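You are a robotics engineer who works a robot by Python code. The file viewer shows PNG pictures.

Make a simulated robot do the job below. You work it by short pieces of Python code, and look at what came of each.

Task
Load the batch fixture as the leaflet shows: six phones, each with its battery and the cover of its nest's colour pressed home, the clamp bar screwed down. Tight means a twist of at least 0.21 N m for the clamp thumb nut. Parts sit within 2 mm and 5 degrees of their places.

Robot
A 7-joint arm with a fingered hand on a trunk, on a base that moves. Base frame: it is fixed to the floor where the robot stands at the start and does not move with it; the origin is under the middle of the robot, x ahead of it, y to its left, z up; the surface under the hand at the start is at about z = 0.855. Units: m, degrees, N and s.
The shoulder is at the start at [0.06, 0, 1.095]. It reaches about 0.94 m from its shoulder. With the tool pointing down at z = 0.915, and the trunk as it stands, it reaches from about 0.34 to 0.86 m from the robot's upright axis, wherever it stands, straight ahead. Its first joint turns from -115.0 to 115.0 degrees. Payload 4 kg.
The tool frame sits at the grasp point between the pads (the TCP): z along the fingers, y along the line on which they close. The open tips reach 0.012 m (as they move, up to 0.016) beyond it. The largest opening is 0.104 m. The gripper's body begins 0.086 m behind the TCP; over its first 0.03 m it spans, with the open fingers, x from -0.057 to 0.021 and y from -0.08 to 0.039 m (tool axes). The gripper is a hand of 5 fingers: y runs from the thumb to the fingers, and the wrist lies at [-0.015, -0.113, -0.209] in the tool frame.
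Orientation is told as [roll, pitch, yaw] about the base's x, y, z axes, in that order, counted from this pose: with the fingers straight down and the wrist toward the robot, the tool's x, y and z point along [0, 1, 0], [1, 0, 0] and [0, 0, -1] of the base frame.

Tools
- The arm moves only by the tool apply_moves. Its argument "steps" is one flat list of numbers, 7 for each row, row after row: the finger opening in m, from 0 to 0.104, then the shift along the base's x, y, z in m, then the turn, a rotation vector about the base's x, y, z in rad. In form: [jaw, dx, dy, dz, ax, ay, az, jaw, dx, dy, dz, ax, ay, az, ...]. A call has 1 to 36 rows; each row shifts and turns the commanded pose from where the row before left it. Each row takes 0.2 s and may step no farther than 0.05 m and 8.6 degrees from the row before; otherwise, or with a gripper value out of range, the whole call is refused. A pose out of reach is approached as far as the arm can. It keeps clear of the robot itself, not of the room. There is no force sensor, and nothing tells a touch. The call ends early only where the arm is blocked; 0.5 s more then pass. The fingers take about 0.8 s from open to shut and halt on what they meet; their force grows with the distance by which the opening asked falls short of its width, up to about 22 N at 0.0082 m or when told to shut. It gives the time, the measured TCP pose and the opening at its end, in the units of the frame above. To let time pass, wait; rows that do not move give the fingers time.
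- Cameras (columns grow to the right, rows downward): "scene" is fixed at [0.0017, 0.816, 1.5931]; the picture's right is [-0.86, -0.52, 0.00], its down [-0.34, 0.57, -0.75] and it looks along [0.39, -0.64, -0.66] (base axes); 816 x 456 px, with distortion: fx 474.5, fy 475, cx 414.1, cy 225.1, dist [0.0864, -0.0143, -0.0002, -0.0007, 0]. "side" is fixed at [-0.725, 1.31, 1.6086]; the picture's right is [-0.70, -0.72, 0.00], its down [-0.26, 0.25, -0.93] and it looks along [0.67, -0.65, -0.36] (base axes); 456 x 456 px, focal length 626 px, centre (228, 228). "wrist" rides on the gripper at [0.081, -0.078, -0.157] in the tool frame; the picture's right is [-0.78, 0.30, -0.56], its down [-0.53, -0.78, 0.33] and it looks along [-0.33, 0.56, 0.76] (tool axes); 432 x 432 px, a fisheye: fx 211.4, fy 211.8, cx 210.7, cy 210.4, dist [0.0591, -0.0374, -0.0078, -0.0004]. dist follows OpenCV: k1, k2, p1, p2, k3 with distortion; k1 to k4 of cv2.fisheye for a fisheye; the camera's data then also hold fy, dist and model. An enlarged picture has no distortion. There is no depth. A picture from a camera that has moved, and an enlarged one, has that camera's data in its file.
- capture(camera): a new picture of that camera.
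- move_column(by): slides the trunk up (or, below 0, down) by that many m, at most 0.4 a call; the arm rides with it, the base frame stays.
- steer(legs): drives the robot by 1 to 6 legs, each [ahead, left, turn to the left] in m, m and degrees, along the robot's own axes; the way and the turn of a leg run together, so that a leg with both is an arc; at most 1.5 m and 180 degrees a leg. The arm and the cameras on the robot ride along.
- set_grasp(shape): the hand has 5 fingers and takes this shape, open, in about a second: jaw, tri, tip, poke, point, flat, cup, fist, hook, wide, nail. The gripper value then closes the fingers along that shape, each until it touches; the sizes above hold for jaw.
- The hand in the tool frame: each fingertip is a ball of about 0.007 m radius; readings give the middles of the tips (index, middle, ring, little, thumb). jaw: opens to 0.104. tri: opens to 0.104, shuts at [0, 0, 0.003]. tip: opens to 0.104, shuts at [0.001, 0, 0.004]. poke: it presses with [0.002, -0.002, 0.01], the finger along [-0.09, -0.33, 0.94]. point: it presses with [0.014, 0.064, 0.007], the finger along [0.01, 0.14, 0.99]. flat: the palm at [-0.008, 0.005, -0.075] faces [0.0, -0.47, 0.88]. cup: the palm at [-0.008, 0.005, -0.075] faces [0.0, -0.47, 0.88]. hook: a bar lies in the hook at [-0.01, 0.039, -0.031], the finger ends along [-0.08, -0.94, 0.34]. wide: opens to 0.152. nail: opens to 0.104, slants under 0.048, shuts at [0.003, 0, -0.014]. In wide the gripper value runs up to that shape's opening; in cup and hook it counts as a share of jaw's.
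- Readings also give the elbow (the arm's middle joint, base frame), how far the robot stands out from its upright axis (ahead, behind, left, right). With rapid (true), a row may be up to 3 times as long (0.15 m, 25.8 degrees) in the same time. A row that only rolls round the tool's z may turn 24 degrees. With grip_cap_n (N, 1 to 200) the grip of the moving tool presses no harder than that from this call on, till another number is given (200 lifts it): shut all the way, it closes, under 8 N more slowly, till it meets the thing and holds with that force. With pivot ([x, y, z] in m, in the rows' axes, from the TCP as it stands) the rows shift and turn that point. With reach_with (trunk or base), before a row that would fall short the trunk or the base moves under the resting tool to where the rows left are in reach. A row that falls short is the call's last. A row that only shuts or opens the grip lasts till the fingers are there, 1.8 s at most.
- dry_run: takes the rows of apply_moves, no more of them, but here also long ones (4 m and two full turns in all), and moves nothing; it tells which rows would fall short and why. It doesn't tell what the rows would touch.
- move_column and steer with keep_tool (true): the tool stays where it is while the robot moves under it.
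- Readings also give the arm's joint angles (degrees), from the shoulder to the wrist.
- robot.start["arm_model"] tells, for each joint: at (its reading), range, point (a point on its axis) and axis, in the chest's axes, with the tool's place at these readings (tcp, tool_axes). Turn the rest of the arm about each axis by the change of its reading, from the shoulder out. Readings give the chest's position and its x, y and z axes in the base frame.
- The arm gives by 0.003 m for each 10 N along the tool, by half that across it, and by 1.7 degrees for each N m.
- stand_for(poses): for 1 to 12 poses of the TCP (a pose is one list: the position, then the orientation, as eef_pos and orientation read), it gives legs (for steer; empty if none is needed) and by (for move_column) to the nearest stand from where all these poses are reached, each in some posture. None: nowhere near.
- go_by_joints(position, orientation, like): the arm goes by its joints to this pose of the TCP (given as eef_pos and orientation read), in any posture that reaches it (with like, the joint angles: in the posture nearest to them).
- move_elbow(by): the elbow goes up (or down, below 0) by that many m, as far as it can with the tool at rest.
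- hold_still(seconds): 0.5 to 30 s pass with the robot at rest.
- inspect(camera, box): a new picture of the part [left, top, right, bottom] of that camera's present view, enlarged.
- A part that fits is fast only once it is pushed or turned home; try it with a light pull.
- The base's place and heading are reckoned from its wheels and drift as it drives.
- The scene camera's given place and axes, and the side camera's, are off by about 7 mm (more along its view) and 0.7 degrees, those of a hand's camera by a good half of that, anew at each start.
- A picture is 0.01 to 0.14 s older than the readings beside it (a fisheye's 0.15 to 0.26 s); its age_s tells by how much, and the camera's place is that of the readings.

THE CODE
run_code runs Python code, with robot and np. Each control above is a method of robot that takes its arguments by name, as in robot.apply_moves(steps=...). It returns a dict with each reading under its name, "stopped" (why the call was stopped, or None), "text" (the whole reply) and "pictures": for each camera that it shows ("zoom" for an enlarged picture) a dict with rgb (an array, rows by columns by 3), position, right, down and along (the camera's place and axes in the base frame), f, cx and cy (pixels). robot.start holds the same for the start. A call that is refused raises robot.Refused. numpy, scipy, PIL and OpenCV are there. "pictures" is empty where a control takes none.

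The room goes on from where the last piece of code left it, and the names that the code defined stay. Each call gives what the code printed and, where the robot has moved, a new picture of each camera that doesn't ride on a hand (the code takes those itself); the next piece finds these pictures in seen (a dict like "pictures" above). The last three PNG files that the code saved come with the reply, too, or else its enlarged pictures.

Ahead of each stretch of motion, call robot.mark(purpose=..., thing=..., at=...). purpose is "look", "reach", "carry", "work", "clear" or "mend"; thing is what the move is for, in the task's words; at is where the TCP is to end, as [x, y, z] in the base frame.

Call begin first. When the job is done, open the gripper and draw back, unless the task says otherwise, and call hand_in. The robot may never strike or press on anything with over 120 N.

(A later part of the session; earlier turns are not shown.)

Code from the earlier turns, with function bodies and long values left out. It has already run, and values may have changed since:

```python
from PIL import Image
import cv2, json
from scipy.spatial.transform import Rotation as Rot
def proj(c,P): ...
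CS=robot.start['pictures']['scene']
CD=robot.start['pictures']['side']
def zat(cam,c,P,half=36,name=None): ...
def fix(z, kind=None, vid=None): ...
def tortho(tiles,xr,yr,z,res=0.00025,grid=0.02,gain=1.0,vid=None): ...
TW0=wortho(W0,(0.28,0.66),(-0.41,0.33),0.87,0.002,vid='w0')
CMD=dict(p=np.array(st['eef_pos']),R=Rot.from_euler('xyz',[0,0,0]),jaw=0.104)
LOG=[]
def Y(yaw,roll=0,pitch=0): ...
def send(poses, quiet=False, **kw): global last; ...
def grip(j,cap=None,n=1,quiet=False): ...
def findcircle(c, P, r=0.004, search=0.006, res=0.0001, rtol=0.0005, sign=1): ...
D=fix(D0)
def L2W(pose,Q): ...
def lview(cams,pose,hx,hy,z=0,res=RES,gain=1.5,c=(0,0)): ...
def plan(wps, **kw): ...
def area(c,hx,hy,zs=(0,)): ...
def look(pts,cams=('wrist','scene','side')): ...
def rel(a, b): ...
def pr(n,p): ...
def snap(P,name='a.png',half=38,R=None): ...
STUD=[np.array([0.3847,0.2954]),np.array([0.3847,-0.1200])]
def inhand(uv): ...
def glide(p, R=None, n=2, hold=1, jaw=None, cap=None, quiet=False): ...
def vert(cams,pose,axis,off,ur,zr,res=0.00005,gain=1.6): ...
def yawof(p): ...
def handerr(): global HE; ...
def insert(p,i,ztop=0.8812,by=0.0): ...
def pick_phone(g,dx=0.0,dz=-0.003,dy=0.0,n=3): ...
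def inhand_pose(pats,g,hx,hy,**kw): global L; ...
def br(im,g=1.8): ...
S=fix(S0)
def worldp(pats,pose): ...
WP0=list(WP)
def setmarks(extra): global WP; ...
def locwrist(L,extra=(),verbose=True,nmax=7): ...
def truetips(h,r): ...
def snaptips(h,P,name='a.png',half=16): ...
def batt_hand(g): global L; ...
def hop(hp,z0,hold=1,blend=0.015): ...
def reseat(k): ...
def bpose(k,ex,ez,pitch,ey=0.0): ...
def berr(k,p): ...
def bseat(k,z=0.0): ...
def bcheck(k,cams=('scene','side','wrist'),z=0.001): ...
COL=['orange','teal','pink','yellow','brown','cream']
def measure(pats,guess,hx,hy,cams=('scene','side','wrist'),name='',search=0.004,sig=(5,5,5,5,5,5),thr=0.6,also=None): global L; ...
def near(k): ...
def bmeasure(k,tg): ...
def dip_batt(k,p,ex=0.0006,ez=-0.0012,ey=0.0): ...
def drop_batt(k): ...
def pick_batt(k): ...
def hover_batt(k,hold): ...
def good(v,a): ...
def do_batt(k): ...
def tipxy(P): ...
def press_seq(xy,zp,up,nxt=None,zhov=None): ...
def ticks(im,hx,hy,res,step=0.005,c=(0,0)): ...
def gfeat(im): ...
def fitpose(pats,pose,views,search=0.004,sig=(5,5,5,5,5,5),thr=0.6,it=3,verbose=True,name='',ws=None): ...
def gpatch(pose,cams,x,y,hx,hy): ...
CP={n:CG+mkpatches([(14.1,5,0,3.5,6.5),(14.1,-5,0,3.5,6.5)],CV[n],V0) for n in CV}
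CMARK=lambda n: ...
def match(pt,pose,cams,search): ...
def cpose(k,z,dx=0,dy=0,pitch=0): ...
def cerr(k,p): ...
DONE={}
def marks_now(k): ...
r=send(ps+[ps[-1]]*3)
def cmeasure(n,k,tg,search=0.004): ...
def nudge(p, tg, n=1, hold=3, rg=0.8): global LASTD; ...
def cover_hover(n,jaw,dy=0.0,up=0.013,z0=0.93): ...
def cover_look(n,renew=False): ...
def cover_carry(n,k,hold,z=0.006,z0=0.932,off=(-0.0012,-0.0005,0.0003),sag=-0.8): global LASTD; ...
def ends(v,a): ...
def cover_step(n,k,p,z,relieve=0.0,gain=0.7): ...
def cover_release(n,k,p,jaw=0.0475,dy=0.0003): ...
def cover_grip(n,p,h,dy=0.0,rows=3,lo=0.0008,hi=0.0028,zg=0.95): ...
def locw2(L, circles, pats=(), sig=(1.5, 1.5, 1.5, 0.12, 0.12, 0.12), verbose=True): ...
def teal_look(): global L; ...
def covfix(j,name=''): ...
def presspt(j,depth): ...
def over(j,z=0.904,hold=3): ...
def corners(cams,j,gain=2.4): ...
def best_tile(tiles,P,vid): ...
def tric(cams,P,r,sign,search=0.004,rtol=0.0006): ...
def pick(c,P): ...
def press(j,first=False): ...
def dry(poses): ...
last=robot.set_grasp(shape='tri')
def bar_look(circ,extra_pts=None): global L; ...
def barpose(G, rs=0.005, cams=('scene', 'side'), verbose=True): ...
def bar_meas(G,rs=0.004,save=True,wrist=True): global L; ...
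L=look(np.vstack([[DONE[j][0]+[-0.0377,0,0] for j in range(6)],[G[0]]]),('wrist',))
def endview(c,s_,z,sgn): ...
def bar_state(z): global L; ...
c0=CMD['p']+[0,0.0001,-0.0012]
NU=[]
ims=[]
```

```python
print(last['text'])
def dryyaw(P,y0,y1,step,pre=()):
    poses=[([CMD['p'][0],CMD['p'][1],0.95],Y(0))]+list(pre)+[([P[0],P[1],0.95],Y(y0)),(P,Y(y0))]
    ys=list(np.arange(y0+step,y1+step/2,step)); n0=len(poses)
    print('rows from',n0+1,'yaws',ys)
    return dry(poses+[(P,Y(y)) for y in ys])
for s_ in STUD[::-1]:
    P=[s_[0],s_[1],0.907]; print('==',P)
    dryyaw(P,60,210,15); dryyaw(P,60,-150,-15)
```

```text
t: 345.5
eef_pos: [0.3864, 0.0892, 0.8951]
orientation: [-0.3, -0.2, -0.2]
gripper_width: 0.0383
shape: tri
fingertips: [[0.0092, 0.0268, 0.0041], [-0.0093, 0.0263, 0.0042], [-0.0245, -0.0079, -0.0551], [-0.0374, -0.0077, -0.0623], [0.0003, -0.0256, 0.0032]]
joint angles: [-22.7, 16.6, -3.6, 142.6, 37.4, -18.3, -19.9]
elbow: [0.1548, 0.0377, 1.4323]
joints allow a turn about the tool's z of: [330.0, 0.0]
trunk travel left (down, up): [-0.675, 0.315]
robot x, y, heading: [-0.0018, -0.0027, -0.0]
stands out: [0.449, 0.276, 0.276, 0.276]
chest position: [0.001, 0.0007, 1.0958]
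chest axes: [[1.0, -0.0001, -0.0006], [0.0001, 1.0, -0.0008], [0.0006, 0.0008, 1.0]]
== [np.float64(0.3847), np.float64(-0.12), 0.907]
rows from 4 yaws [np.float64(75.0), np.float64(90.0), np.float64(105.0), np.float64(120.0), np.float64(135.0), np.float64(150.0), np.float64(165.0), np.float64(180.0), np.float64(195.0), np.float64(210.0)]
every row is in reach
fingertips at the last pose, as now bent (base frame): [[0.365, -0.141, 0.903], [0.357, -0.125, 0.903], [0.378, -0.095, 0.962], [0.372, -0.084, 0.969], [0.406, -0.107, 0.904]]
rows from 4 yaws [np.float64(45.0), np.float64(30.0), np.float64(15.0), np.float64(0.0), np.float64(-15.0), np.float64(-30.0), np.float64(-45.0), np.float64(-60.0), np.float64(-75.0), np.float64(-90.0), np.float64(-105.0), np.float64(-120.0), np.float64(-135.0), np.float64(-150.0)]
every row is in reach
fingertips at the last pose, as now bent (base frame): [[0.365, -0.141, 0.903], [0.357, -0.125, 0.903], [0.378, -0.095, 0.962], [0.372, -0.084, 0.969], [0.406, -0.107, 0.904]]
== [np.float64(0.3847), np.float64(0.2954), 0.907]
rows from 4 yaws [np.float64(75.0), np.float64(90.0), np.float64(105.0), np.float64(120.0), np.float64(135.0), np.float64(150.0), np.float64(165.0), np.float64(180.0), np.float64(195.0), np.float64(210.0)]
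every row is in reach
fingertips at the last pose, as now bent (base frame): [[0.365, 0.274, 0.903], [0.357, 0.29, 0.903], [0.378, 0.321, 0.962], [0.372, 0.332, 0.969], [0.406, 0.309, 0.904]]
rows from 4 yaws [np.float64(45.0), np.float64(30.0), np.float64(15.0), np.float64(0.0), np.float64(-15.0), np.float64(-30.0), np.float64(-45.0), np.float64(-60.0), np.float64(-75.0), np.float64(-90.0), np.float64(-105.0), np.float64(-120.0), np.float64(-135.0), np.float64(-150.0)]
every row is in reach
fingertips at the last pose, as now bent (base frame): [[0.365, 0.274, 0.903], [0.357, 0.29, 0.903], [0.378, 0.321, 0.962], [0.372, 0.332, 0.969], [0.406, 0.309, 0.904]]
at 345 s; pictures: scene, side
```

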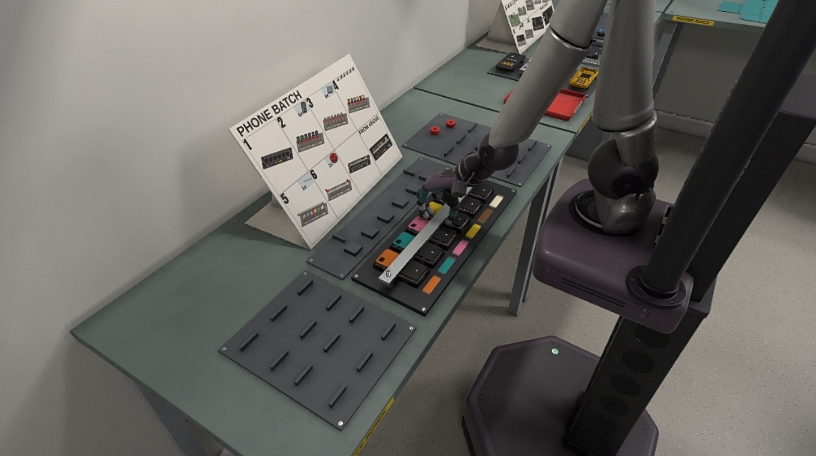

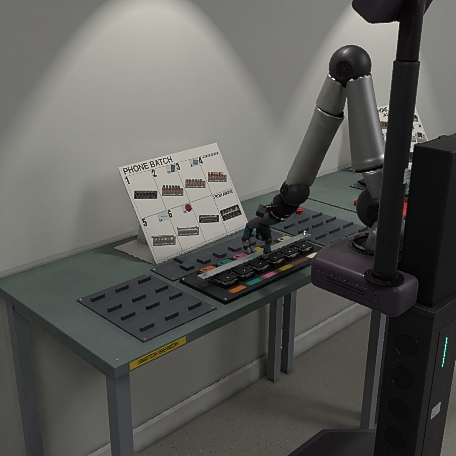

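```python
AM=robot.start['arm_model']; AT=np.array(AM['at']); AP=np.array(AM['point']); AX=np.array(AM['axis']); AX/=np.linalg.norm(AX,axis=1)[:,None]; RG=np.array(AM['range'])
T0=np.array(AM['tcp']); CH0=np.array([0.001,0.0007,1.0958])
def fk(q):
    R=np.eye(3); t=np.zeros(3); pts=[];axs=[]
    for i in range(7):
        pts.append(R@AP[i]+t); axs.append(R@AX[i])
        Ri=Rot.from_rotvec(AX[i]*np.radians(q[i]-AT[i])).as_matrix(); t=t+R@(AP[i]-Ri@AP[i]); R=R@Ri
    return R@T0+t+CH0,R,np.array(pts)+CH0,np.array(axs)
def ik(q,P,Rt,it=60,pref=None):
    q=np.array(q,float)
    for _ in range(it):
        p,R,pts,axs=fk(q); e=np.r_[P-p,Rot.from_matrix(Rt.as_matrix()@R.T).as_rotvec()*0.2]
        J=np.vstack([np.cross(axs,p-pts).T,axs.T*0.2]); W=np.diag([1,1,1,1,2,2,2.])
        Jp=W@J.T@np.linalg.inv(J@W@J.T+1e-7*np.eye(6)); dq=Jp@e
        if pref is not None: g=np.zeros(7); g[2]=np.radians(pref-q[2])*0.3; dq+=(np.eye(7)-Jp@J)@g
        q+=np.degrees(dq*min(1,0.2/max(np.abs(dq).max(),1e-9)))
        if np.abs(e).max()<1e-5 and np.abs(dq).max()<1e-3: break
    return q,np.abs(e).max()
for c_,r_ in (LOG[-1],LOG[-15],LOG[-25]):
    p_,R_,_,_=fk(r_['joint angles']); print(p_.round(4),r_['eef_pos'],Rot.from_matrix(R_).as_euler('xyz',degrees=True).round(1),r_['orientation'])
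np.set_printoptions(suppress=True,linewidth=150)
q90=np.array([35.0,33.0,7.7,112.6,33.9,58.6,-142.2])
for s_ in STUD[::-1]:
    P=np.array([s_[0],s_[1],0.907]); print('==',P)
    q=q90.copy()
    for f in np.linspace(0,1,8): q,e=ik(q,np.array([0.387,-0.07,0.907])*(1-f)+P*f,Y(90),pref=0)
    for rng in (np.arange(90,181,15),np.arange(90,-151,-15)):
        qq=q.copy()
        for y in rng:
            for yy in (y+(7.5 if rng[1]<rng[0] else -7.5)*(y!=90),y): qq,e=ik(qq,P,Y(yy),pref=0)
            print(y,qq.round(0),'LIMIT' if ((qq<RG[:,0])|(qq>RG[:,1])).any() else '')
```

```text
[0.3867 0.0884 0.8959] [0.3864, 0.0892, 0.8951] [-0.3 -0.3 -0.1] [-0.3, -0.2, -0.2]
[0.3856 0.0609 0.8932] [0.3859, 0.0592, 0.8914] [-0.3 -0.4 90.2] [-0.3, -0.4, 90.1]
[ 0.369  -0.3475  0.8729] [0.3696, -0.3489, 0.8706] [-0.1  4.7 91.7] [0.1, 4.5, 91.8]
== [ 0.3847 -0.12    0.907 ]
90 [  34.   33.   -0.  108.   33.   66. -146.] 
105 [  32.   36.    0.  104.   26.   71. -152.] 
120 [  28.   37.    0.  100.   19.   76. -158.] 
135 [  25.   38.    0.   98.   12.   79. -166.] 
150 [  21.   39.    0.   98.    5.   80. -173.] LIMIT
165 [  17.   38.    0.   98.   -1.   81. -181.] LIMIT
180 [  14.   38.    0.  100.   -8.   79. -189.] LIMIT
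90 [  34.   33.   -0.  108.   33.   66. -146.] 
75 [  37.   31.   -0.  113.   40.   60. -140.] 
60 [  39.   28.   -0.  118.   49.   53. -136.] 
45 [  40.   25.   -0.  123.   58.   45. -132.] 
30 [  39.   22.    0.  129.   70.   37. -130.] 
15 [  37.   19.    0.  134.   86.   28. -131.] 
0 [  33.   16.    0.  138.  109.   20. -137.] 
-15 [  26.   15.   -0.  140.  149.   14. -159.] 
-30 [  19.   14.   -0.  141.  208.   14. -198.] LIMIT
-45 [  12.   15.   -0.  140.  249.   20. -221.] LIMIT
-60 [   7.   17.    0.  137.  273.   29. -227.] LIMIT
-75 [   3.   20.    0.  133.  290.   38. -227.] LIMIT
-90 [   2.   23.    0.  127.  303.   46. -224.] LIMIT
-105 [   1.   26.    0.  122.  313.   53. -220.] LIMIT
-120 [   2.   29.   -0.  116.  322.   60. -216.] LIMIT
-135 [   4.   32.   -0.  111.  330.   67. -210.] LIMIT
-150 [   7.   34.   -0.  106.  338.   72. -204.] LIMIT
== [0.3847 0.2954 0.907 ]
90 [ -28.   30.    0.  113.   65.   36. -116.] 
105 [ -27.   34.   -0.  107.   56.   46. -120.] 
120 [ -27.   37.    0.  101.   47.   55. -125.] 
135 [ -28.   40.    0.   95.   40.   64. -131.] 
150 [ -30.   43.    0.   89.   33.   72. -137.] 
165 [ -32.   46.    0.   84.   27.   79. -144.] 
180 [ -35.   48.    0.   80.   20.   84. -153.] 
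90 [ -28.   30.    0.  113.   65.   36. -116.] 
75 [ -30.   28.    0.  118.   78.   26. -115.] 
60 [ -34.   26.    0.  122.   96.   15. -118.] 
45 [ -39.   24.   -1.  124.  144.    7. -149.] 
30 [ -44.   24.   -0.  125.  239.   10. -227.] LIMIT
15 [ -49.   25.   -0.  123.  270.   20. -241.] LIMIT
0 [ -53.   27.    0.  120.  286.   30. -241.] LIMIT
-15 [ -55.   29.    0.  115.  298.   40. -238.] LIMIT
-30 [ -57.   32.    0.  110.  308.   50. -234.] LIMIT
-45 [ -57.   36.    0.  103.  317.   59. -228.] LIMIT
-60 [ -57.   39.   -0.   97.  324.   67. -222.] LIMIT
-75 [ -55.   42.   -0.   91.  332.   75. -215.] LIMIT
-90 [ -53.   45.   -0.   86.  339.   81. -208.] LIMIT
-105 [ -50.   47.   -0.   81.  346.   86. -199.] LIMIT
-120 [ -48.   49.   -0.   78.  353.   90. -190.] LIMIT
-135 [ -45.   50.   -0.   76.  360.   91. -181.] LIMIT
-150 [ -41.   50.   -0.   76.  367.   91. -171.] LIMIT
at 345 s; pictures: none, as the robot has not moved
```

```python
def nut_hover(i,z0=0.935,jaw=0.040,yaw=90,lift=0.012):
    P=NU[i]; robot.mark(purpose="reach",thing="thumb nut",at=[P[0],P[1],0.870])
    c=np.array([P[0]+0.0015,P[1]+0.0002,0.888]); p0=CMD['p']
    ps=plan([(p0+[0,0,lift],None,None,0.012),([p0[0],p0[1],z0],None,None,0.025),([c[0],c[1],0.925],Y(yaw),jaw),(c,None,None,0.018)],blend=0.022)
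    r=send(ps+[ps[-1]]*3,quiet=True); print(r['eef_pos'],r['orientation'],r['joint angles'],r['stopped']); return r
nut_hover(0)
W=robot.capture(camera='wrist')['pictures']['wrist']; Image.fromarray(W['rgb']).resize((864,864)).save('b.png')
snap(NU[0],'a.png',20)
```

```text
[0.6046, -0.2809, 0.8895] [-0.2, -0.1, 90.1] [47.3, 85.5, 71.8, 25.5, -37.2, 100.4, -111.2] None
at 351 s; pictures: scene, side, b.png, a.png
```

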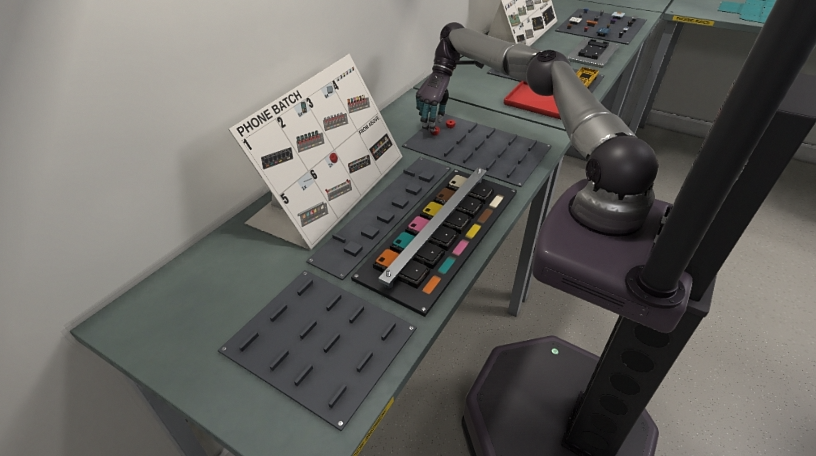

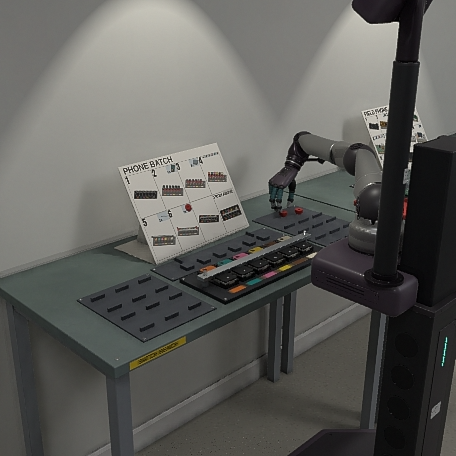

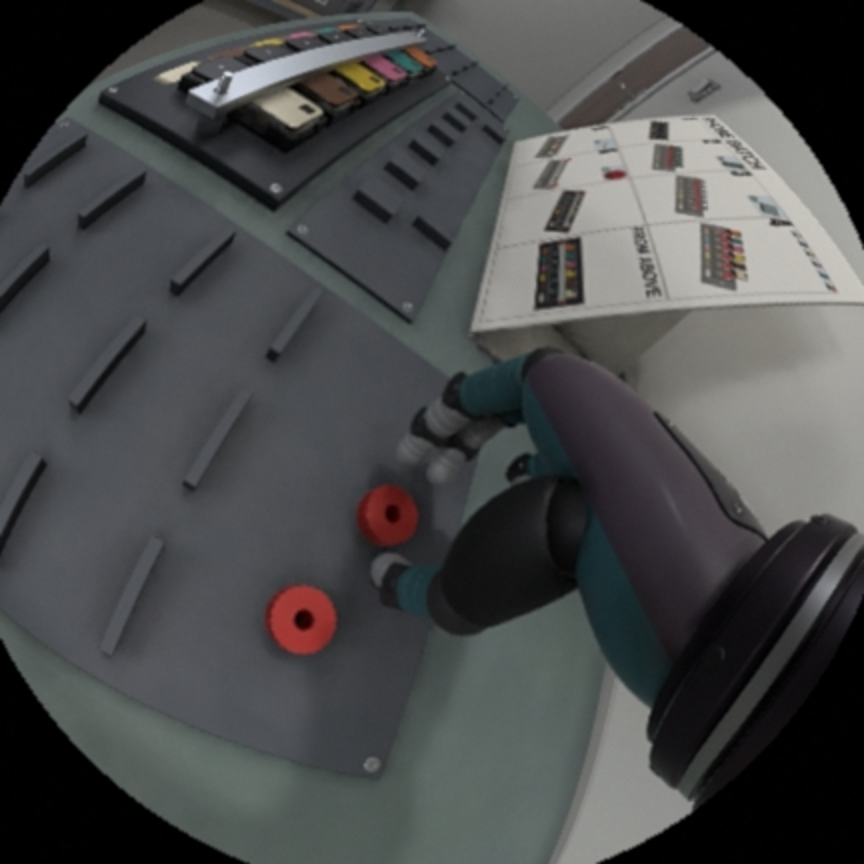

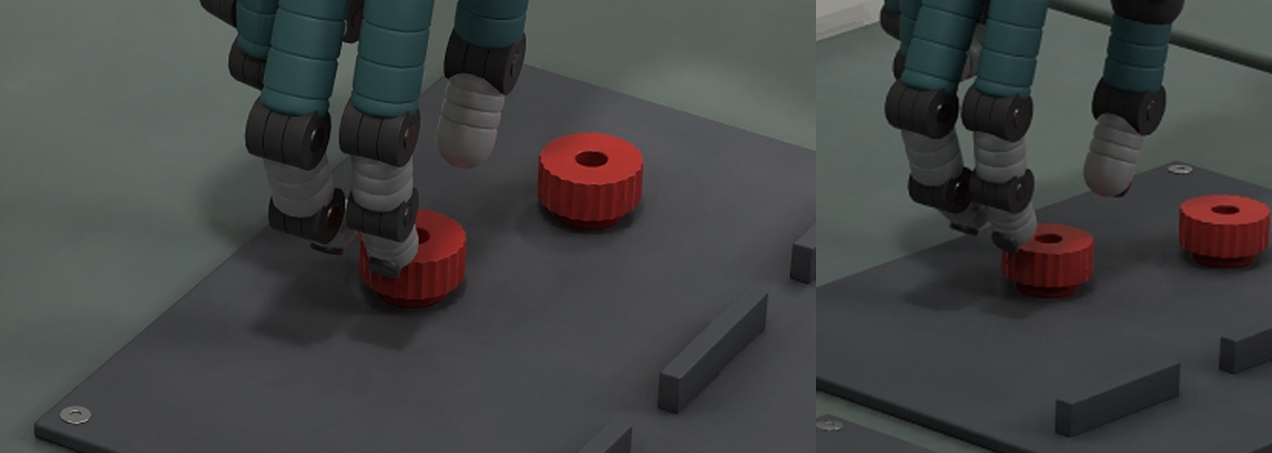

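```python
print([(q['c']*1e3).round(1) for q in WP0 if -0.2<q['c'][1]<-0.1])
SC2=[((0.6467,-0.3939,0.8556),0.0039,1)]+[(tuple(q['c']),0.0039,1) for q in WP0 if -0.17<q['c'][1]<-0.1 and q['c'][0]>0.44]
def nut_look(circ,P,verbose=True):
    global L
    L=look(area(P,0.016,0.016),('wrist',)); locw2(L,circ,(),sig=(2,2,2,0.25,0.25,0.25),verbose=verbose); h=handerr(); pr('hand',h); return h
h=nut_look([(NU[0],0.0041,-1),(NU[1],0.0041,-1)]+SC2,NU[0])
print('nut - hand',((NU[0]-h[0])*1e3).round(2))
snaptips(h,NU[0],'a.png',14)
```

```text
[array([ 292.9, -133.9,  862.6]), array([ 456.7, -134. ,  862.6]), array([ 487.6, -143.9,  855.6]), array([ 646.6, -180.1,  855.6]), array([ 292.9, -179.8,  855.6])]
   disc [ 604.8 -279.2  871.1] [2.02 1.19 0.  ] 4.31 0.691
   disc [ 584.3 -339.2  871.1] [2.07 1.06 0.  ] 4.33 0.881
   disc [ 646.7 -393.9  855.6] [2.37 1.4  0.  ] 3.96 0.78
   disc [ 456.7 -134.   862.6] [1.79 0.96 0.  ] 3.87 0.844
   disc [ 487.6 -143.9  855.6] [1.82 1.04 0.  ] 3.81 0.663
  wrist cam off [-1.85 -0.84  0.14] [-0.07  0.1  -0.1 ] [0.1 0.4 0.6 0.1 0.1]
   hand-cmd [-1.3  -2.46  1.16] [-0.03 -0.33  0.04]
hand [ 604.99 -281.45  889.16] [-0.33  0.03 90.04]
nut - hand [ -0.2    2.26 -18.03]
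at 351 s; pictures: a.png
```

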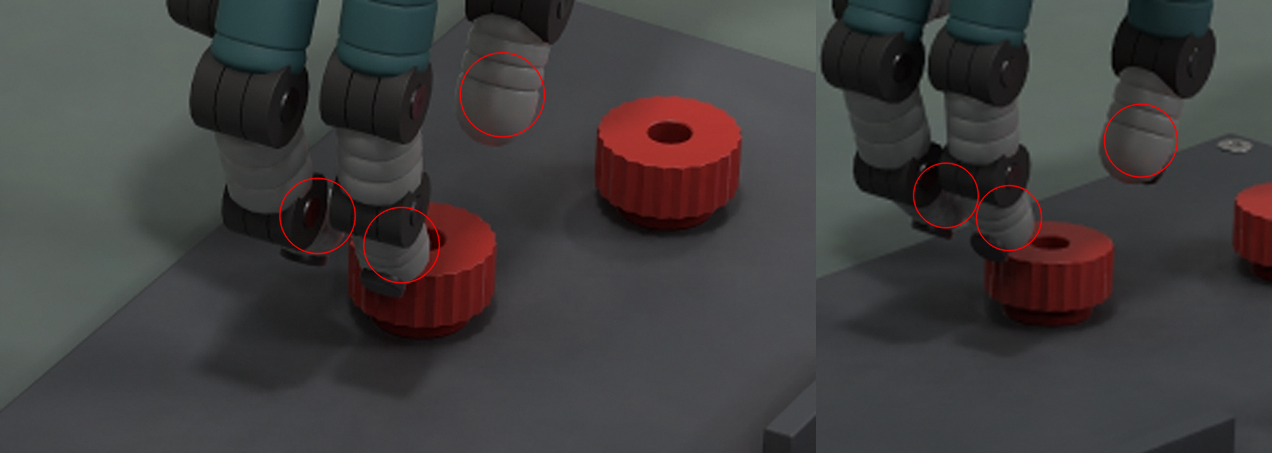

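```python
c0=CMD['p'].copy(); d=np.array([0.0,0.0008,-0.0188])
send([(c0+d*s,CMD['R'],CMD['jaw']) for s in ([.5,.5,0.25],[1,1,0.6],[1,1,0.88],[1,1,1],[1,1,1],[1,1,1],[1,1,1])],quiet=True)
h=nut_look([(NU[0],0.0041,-1),(NU[1],0.0041,-1)]+SC2,NU[0],False); e=(NU[0]-h[0])*1e3; print('nut - hand',e.round(2),last['joint angles'])
if np.abs(e[:2]).max()<2.2 and -0.6<e[2]<2.6:
    grip(0.0,cap=12,quiet=True); print(last['gripper_width'],last['fingertips'])
    h=nut_look([(NU[1],0.0041,-1)]+SC2,NU[0],False)
    cs=[fix(zat('side',fix(CD),NU[0],14),'side'),L['wloc'][0]]
    A=tric(cs,NU[0],0.0042,-1); print('nut - hand',((A-h[0])*1e3).round(2))
snaptips(h,NU[0],'a.png',14); Image.fromarray(L['wloc'][0]['rgb']).save('b.png')
```

```text
wrist cam off [-1.12  1.05  0.79] [-0.08 -0.   -0.08] [0.3 0.5 0.6 0.1 0.1]
   hand-cmd [-1.49 -0.71  1.09] [ 0.06 -0.44  0.05]
hand [ 604.81 -278.89  870.29] [-0.44 -0.06 90.05]
nut - hand [-0.01 -0.29  0.85] [47.5, 86.9, 71.1, 26.3, -37.3, 98.7, -111.8]
0.0194 [[0.0103, 0.0163, 0.0048], [-0.0086, 0.0157, 0.0035], [-0.0258, -0.0072, -0.058], [-0.0357, -0.0079, -0.0651], [0.0002, -0.0203, 0.0033]]
  wrist cam off [-1.05  0.96  0.74] [-0.06  0.   -0.06] [0.6 0.6 0.1 0.1]
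   hand-cmd [-1.44 -0.75  1.25] [ 0.08 -0.44  0.06]
hand [ 604.85 -278.93  870.45] [-0.44 -0.08 90.06]
    [ 605.35 -278.65  871.13] 5.03 0.28
    [ 604.92 -279.08  871.13] 4.34 0.66
=> [ 605.27 -278.85  870.95] [np.float64(0.9), np.float64(1.6)]
nut - hand [0.41 0.09 0.49]
at 354 s; pictures: scene, side, a.png, b.png
```

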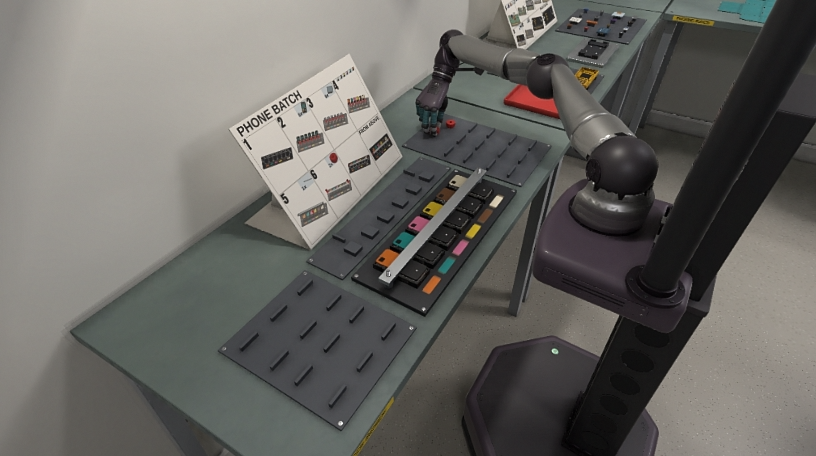

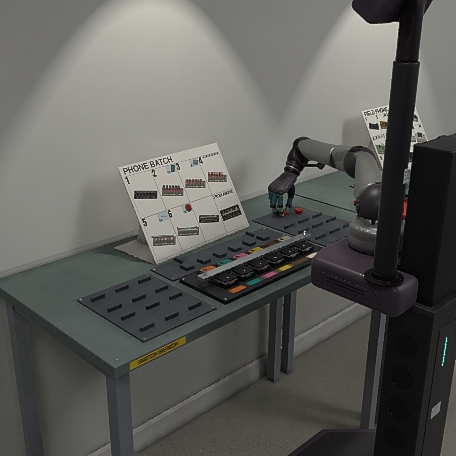

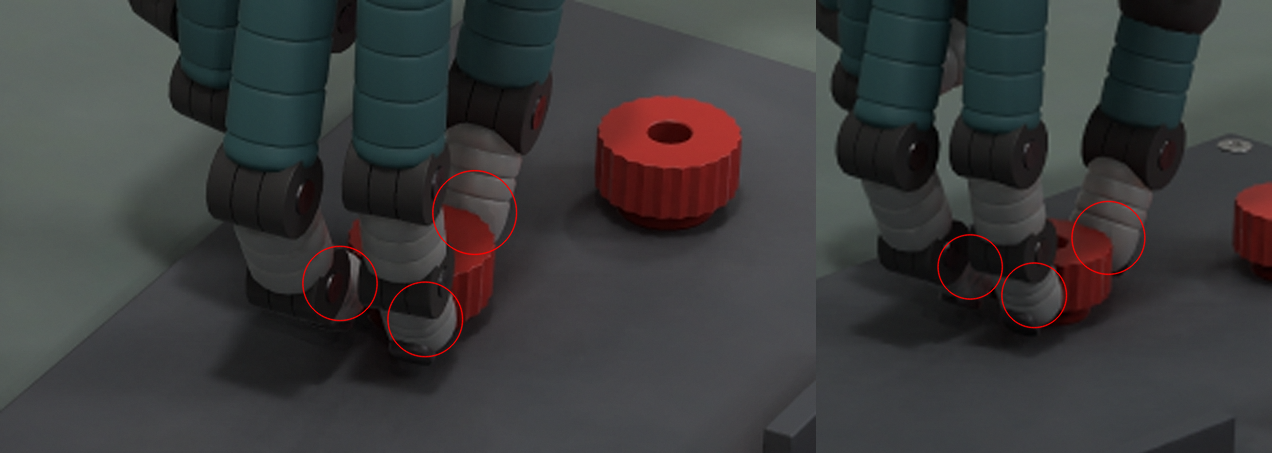

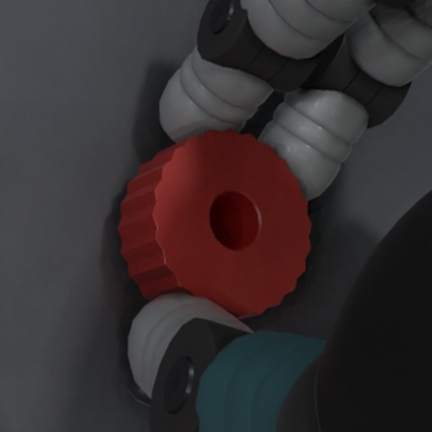

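```python
NREF=dict(L=L,h=h,A=np.array([0.60492,-0.27908,0.8711])); NH=rel(h,(NREF['A'],Y(0))); pr('nut in hand',NH)
def nut_carry(s_,yaw,off=(-0.0018,-0.0008,0.0005),z0=0.938):
    robot.mark(purpose="carry",thing="thumb nut onto the stud",at=[s_[0],s_[1],0.912])
    Rn=Y(yaw); c=np.array([s_[0],s_[1],0.9272])-Rn.apply(NH[0])-off; p0=CMD['p']
    ps=plan([(p0+[0,0,0.008],None,None,0.01),([p0[0],p0[1],0.915],None,None,0.025),([p0[0]*0.5+c[0]*0.5,p0[1]*0.5+c[1]*0.5,z0+0.004],Y((yawof(CMD['R'])+yaw)/2),None),([c[0],c[1],z0],Rn,None),(c,None,None,0.012)],blend=0.025)
    r=send(ps+[ps[-1]]*3,quiet=True); print(r['eef_pos'],r['orientation'],r['joint angles'],r['stopped']); return r
print(yawof(CMD['R']))
r=dry([([0.606,-0.278,0.915],Y(90)),([0.5,-0.2,0.94],Y(105)),([0.3847,-0.12,0.938],Y(120)),([0.3847,-0.12,0.908],Y(120))])
if 'every row is in reach' in r['text']:
    nut_carry(STUD[1],120)
    W=robot.capture(camera='wrist')['pictures']['wrist']; Image.fromarray(W['rgb']).resize((864,864)).save('b.png')
    snap(np.r_[STUD[1],0.912],'a.png',16)
```

```text
nut in hand [-0.15 -0.07  0.65] [ -0.08   0.44 -90.06]
Traceback (most recent call last):
  File "code167", line 7, in <module>
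    print(yawof(CMD['R']))
          ~~~~~^^^^^^^^^^
  File "code36", line 3, in yawof
    def yawof(p): return p[1].as_euler('xyz',degrees=True)[2]
                         ~^^^
TypeError: Single rotation is not subscriptable.
at 354 s; pictures: none, as the robot has not moved
```

```python
def cyaw(): return float(CMD['R'].as_euler('xyz',degrees=True)[2])
def nut_carry(s_,yaw,off=(-0.0018,-0.0008,0.0005),z0=0.938):
    robot.mark(purpose="carry",thing="thumb nut onto the stud",at=[s_[0],s_[1],0.912])
    Rn=Y(yaw); c=np.array([s_[0],s_[1],0.9272])-Rn.apply(NH[0])-off; p0=CMD['p']
    ps=plan([(p0+[0,0,0.008],None,None,0.01),([p0[0],p0[1],0.915],None,None,0.025),([p0[0]*0.5+c[0]*0.5,p0[1]*0.5+c[1]*0.5,z0+0.004],Y((cyaw()+yaw)/2),None),([c[0],c[1],z0],Rn,None),(c,None,None,0.012)],blend=0.025)
    r=send(ps+[ps[-1]]*3,quiet=True); print(r['eef_pos'],r['orientation'],r['joint angles'],r['stopped']); return r
r=dry([([0.606,-0.278,0.915],Y(90)),([0.5,-0.2,0.94],Y(105)),([0.3847,-0.12,0.938],Y(120)),([0.3847,-0.12,0.908],Y(120))])
if 'every row is in reach' in r['text']:
    nut_carry(STUD[1],120)
    W=robot.capture(camera='wrist')['pictures']['wrist']; Image.fromarray(W['rgb']).resize((864,864)).save('b.png')
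    snap(np.r_[STUD[1],0.912],'a.png',16)
```

```text
every row is in reach
fingertips at the last pose, as now bent (base frame): [[0.367, -0.111, 0.903], [0.383, -0.101, 0.904], [0.408, -0.113, 0.966], [0.418, -0.109, 0.973], [0.394, -0.137, 0.905]]
[0.3858, -0.1191, 0.9252] [-0.2, -0.3, 119.8] [77.8, 72.3, 81.5, 100.5, -37.2, 87.0, -105.0] None
at 358 s; pictures: scene, side, b.png, a.png
```

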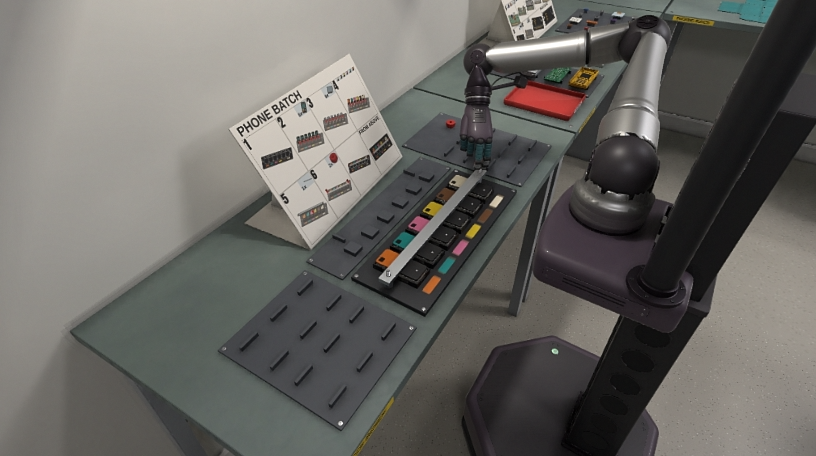

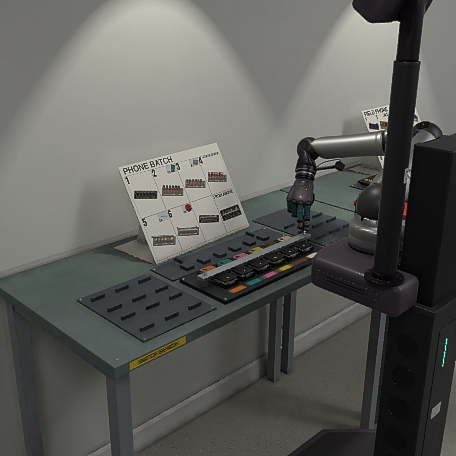

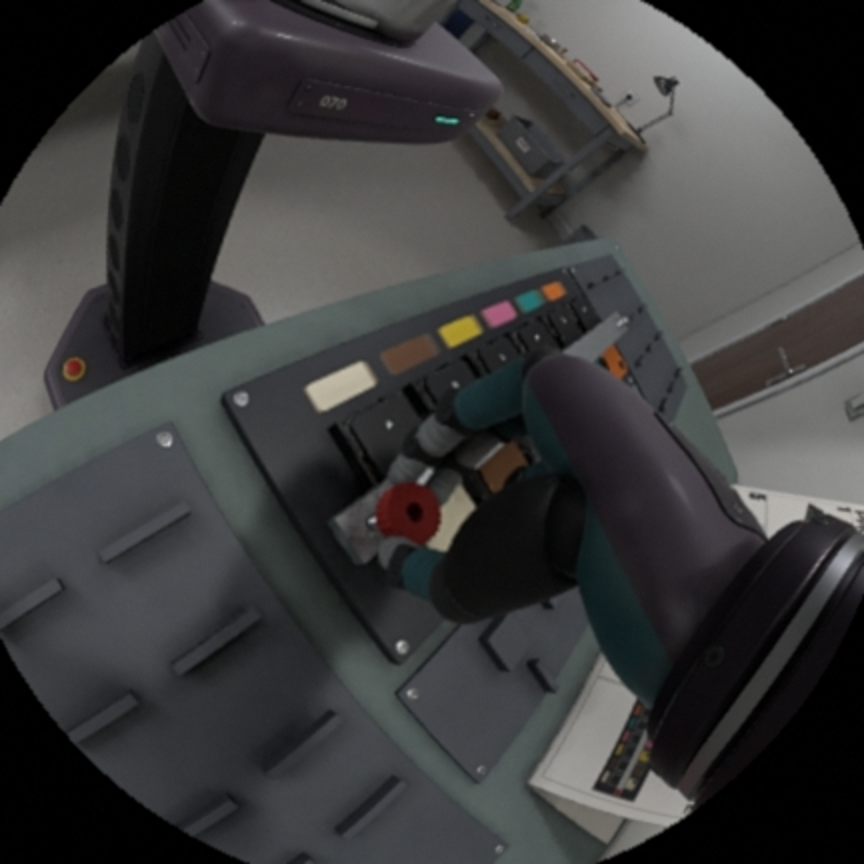

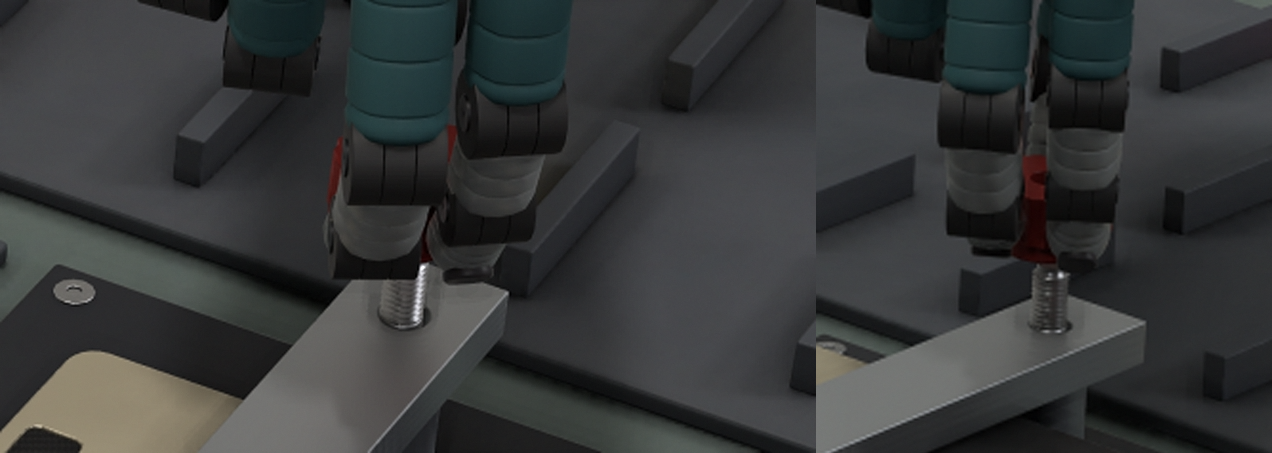

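```python
SCW=[tuple(q['c']) for q in WP0]
def visible(Wf,P):
    uv=proj(Wf,np.array(P)); return (np.array(P)-Wf['position'])@Wf['along']>0.03 and np.linalg.norm(uv-[210.7,210.4])<190 and not inhand(uv) and np.linalg.norm(np.array(P)-Wf['position'])<0.33
def hand_loc(P,verbose=False):
    # wrist camera located on the screws (discs) and the covers' arrows; returns the true hand pose
    global L
    W=robot.capture(camera='wrist')['pictures']['wrist']; Wf=fix(W,'wrist'); o=Wf['position']; obs=[]
    L={'W':W,'wrist':[fix(zat('wrist',Wf,P,30),'wrist')]}
    circ=[]
    for q in WP0:
        if visible(Wf,q['c']) and q['hx']<0.006 and q['hy']<0.006:
            z=fix(zat('wrist',Wf,q['c'],30),'wrist'); c,rr,s=findcircle(z,q['c'],0.0039,0.004)
            if s>0.45 and abs(rr-0.0039)<0.0004: circ.append((tuple(q['c']),0.0039,1))
    pats=[]
    for j in range(6):
        pt=worldp([CP[COL[j]][0]],DONE[j])[0]
        if visible(Wf,pt['c']): L['wrist'].append(fix(zat('wrist',Wf,pt['c'],30),'wrist')); pats.append(pt)
    locw2(L,circ,pats,sig=(2,2,2,0.25,0.25,0.25),verbose=verbose); h=handerr(); pr('hand',h); return h
def nut_meas(s_,zin=None,save=True):
    h=hand_loc(CMD['p']); c=L['wloc'][0]
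    g=L2W(h,NH[0]); A,rr,s=findcircle(c,g,0.0043,0.004,sign=-1); print('   hole',round(rr*1e3,2),round(s,2),'in hand',(rel(h,(A,Y(0)))[0]*1e3).round(2))
    e=(A-np.r_[s_,0.9083])*1e3; print('nut vs seat',e.round(2),'bottom over stud top',round((A[2]-0.016-0.9072)*1e3,2))
    return h,A,e
h,A,e=nut_meas(STUD[1])
def inhandview(Lx,hh,z=0.00065): return lview([Lx['wloc'][0]],hh,0.026,0.026,z=z,res=0.0001,gain=2.0)
Image.fromarray(np.hstack([inhandview(NREF['L'],NREF['h']),inhandview(L,h)])).save('a.png')
c_=fix(zat('side',fix(CD),np.r_[STUD[1],0.912],12),'side'); d=np.r_[STUD[1],0.9]-c_['position']
im=vert([c_],(np.r_[STUD[1],0.9],Y(np.degrees(np.arctan2(d[1],d[0])))),'x',0.0,(-0.02,0.02),(-0.012,0.036),res=0.0001,gain=2.2); cv2.line(im,(200,0),(200,480),(0,255,0),1)
Image.fromarray(im).save('b.png')
```

```text
wrist cam off [-0.26  0.29  0.47] [-0.12 -0.07 -0.11] [1.  0.4 0.5 0.5 0.5]
   hand-cmd [-1.27 -0.05 -1.51] [ 0.38 -0.28 -0.14]
hand [ 385.09 -119.16  924.54] [ -0.43  -0.19 119.86]
   hole 4.36 0.68 in hand [ 0.14 -0.99  0.64]
nut vs seat [ 1.18  1.44 16.89] bottom over stud top 1.99
at 358 s; pictures: a.png, b.png
```

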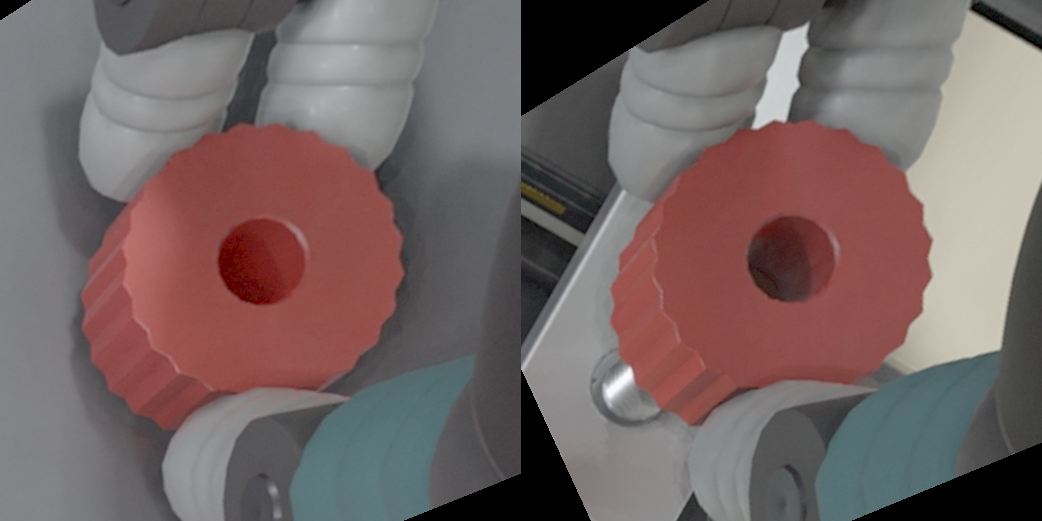

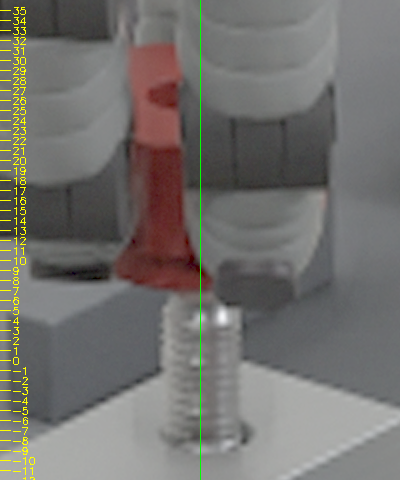

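```python
NH=(np.array([-0.0003,-0.0005,0.0017]),NH[1])
c0=CMD['p'].copy(); d=np.array([-0.0006,-0.0005,0])
send([(c0+d+[0,0,-z],CMD['R'],0.0) for z in (0.0005,0.0018,0.0035,0.005,0.006,0.006,0.006,0.006)],quiet=True)
def sideview(s_,name='b.png'):
    o=[]
    for cam,C in (('side',CD),('scene',CS)):
        c_=fix(zat(cam,fix(C),np.r_[s_,0.908],12),cam); d=np.r_[s_,0.9]-c_['position']
        im=vert([c_],(np.r_[s_,0.9],Y(np.degrees(np.arctan2(d[1],d[0])))),'x',0.0,(-0.028,0.028),(-0.02,0.034),res=0.0001,gain=2.2); cv2.line(im,(280,0),(280,40),(0,255,0),1); cv2.line(im,(280,500),(280,540),(0,255,0),1); o.append(im)
    Image.fromarray(np.hstack(o)).save(name)
h,A,e=nut_meas(STUD[1]); sideview(STUD[1]); print(CMD['p'],last['eef_pos'],last['fingertips'])
Image.fromarray(np.hstack([inhandview(NREF['L'],NREF['h']),inhandview(L,h)])).save('a.png')
```

```text
wrist cam off [-0.41 -0.78 -0.87] [-0.23 -0.06 -0.08] [0.9 0.6 0.4 0.5 0.6]
   hand-cmd [-1.23  0.24 -0.25] [ 0.22 -0.26 -0.16]
hand [ 384.54 -119.37  919.8 ] [ -0.33  -0.06 119.84]
   hole 4.28 0.65 in hand [-0.29 -0.41  1.7 ]
nut vs seat [ 0.33  0.58 13.2 ] bottom over stud top -1.7
[ 0.38576526 -0.11960989  0.92005192] [0.3857, -0.1196, 0.9197] [[0.0093, 0.0148, 0.0034], [-0.0099, 0.0147, 0.0025], [-0.0254, -0.004, -0.065], [-0.0362, -0.0046, -0.0705], [-0.001, -0.0203, 0.0028]]
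at 359 s; pictures: scene, side, b.png, a.png
```

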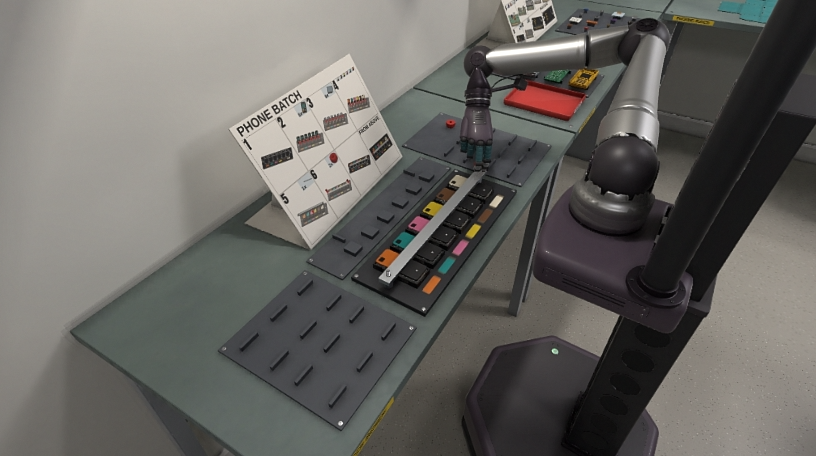

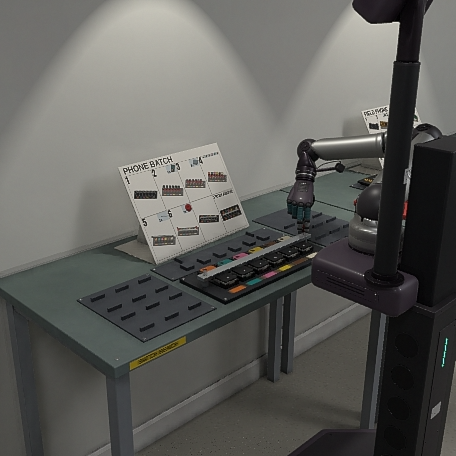

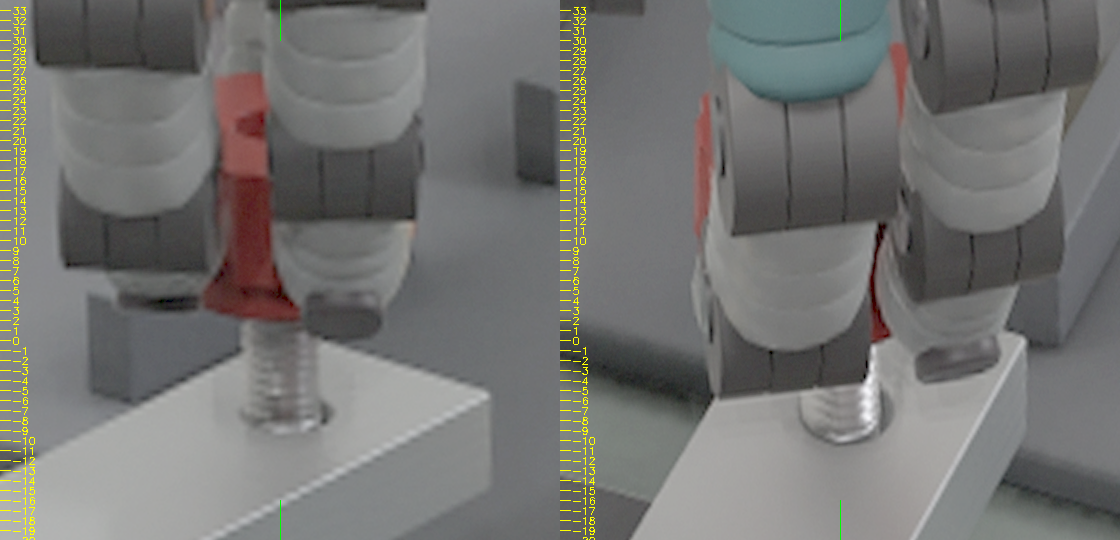

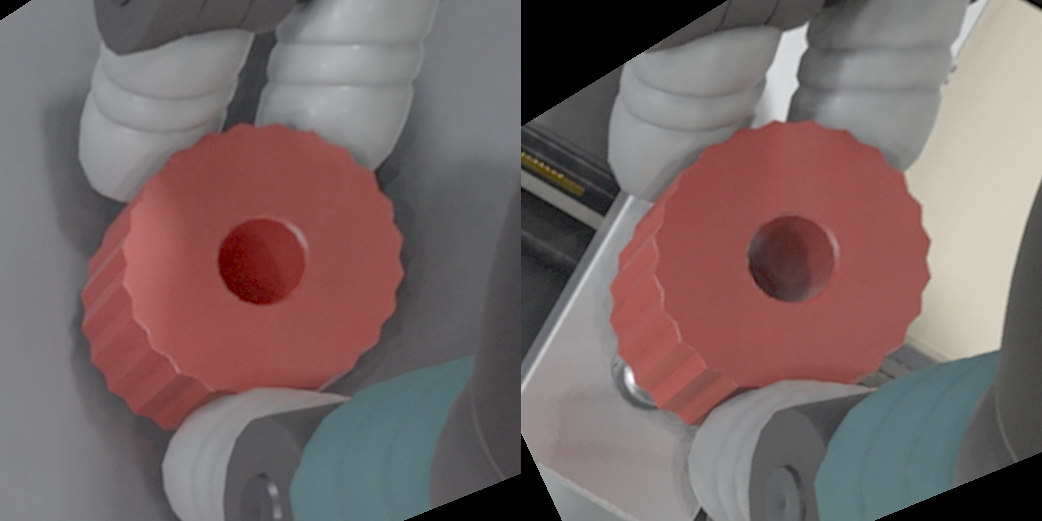

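```python
glide(CMD['p']+[-0.0001,-0.0002,-0.003],n=2,hold=3,quiet=True)
h,A,e=nut_meas(STUD[1]); sideview(STUD[1]); print(CMD['p'],last['eef_pos'],last['fingertips'])
```

```text
wrist cam off [ 0.27 -1.04  0.04] [-0.21 -0.03 -0.05] [0.8 0.6 0.5 0.6 0.6]
   hand-cmd [-1.29  0.31 -0.67] [ 0.27 -0.23 -0.18]
hand [ 384.38 -119.5   916.38] [ -0.34  -0.12 119.82]
   hole 4.26 0.61 in hand [-0.02 -0.39  1.7 ]
nut vs seat [0.02 0.67 9.78] bottom over stud top -5.12
[ 0.38566526 -0.11980989  0.91705192] [0.3833, -0.1188, 0.9164] [[0.0095, 0.0156, 0.0042], [-0.0083, 0.0157, 0.0041], [-0.0254, -0.004, -0.065], [-0.0362, -0.0046, -0.0705], [-0.0009, -0.0189, 0.0033]]
at 361 s; pictures: scene, side, b.png
```

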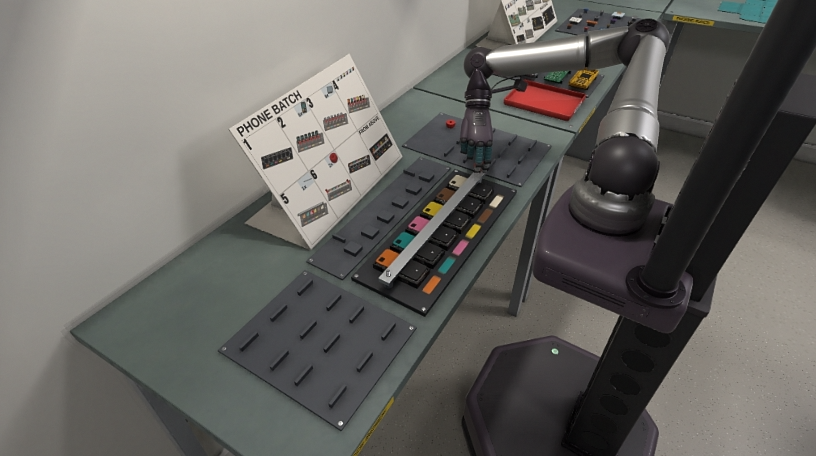

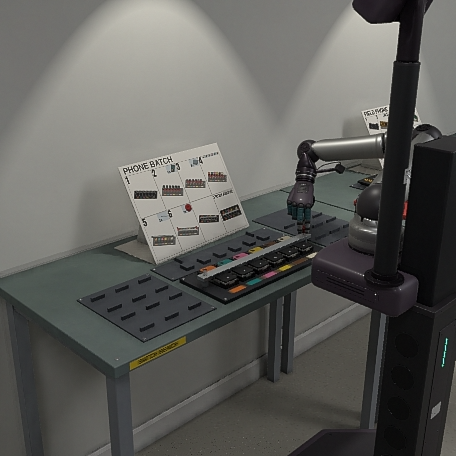

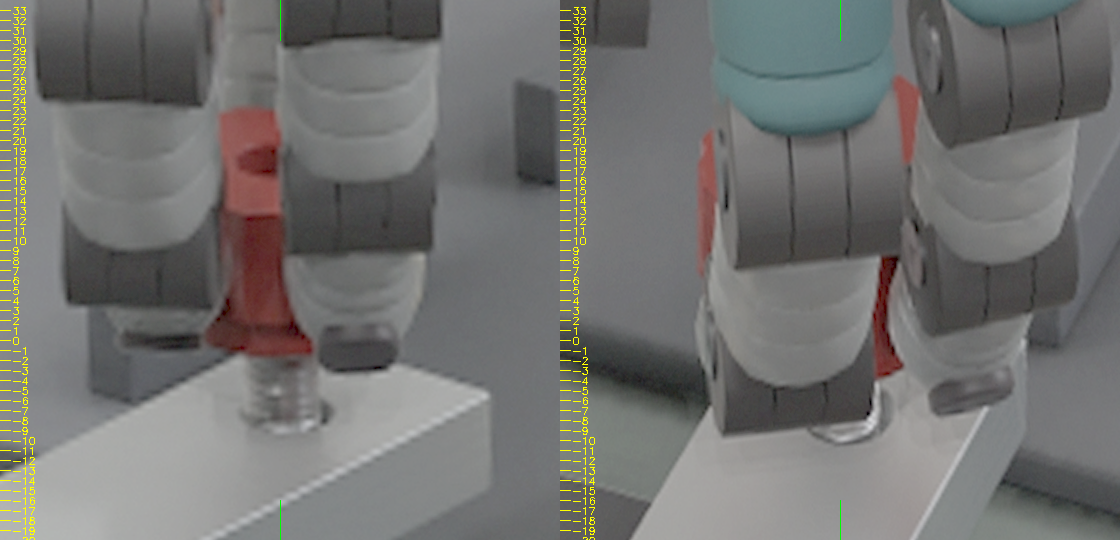

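```python
glide(CMD['p']+[0,-0.0003,-0.005],n=3,hold=3,quiet=True)
h,A,e=nut_meas(STUD[1]); sideview(STUD[1]); print(CMD['p'],last['eef_pos'],last['fingertips'])
```

```text
wrist cam off [-1.53 -0.09 -0.07] [-0.17  0.01 -0.05] [0.9 0.4 0.4 0.5 0.5]
   hand-cmd [-1.02  0.17 -0.43] [ 0.31 -0.2  -0.15]
hand [ 384.64 -119.94  911.62] [ -0.33  -0.17 119.85]
   hole 4.27 0.65 in hand [ 0.01 -0.13  1.7 ]
nut vs seat [0.04 0.13 5.02] bottom over stud top -9.88
[ 0.38566526 -0.12010989  0.91205192] [0.3851, -0.1196, 0.9121] [[0.0095, 0.0156, 0.0042], [-0.0083, 0.0157, 0.0041], [-0.0254, -0.004, -0.065], [-0.0362, -0.0046, -0.0705], [-0.0009, -0.0189, 0.0033]]
at 362 s; pictures: scene, side, b.png
```

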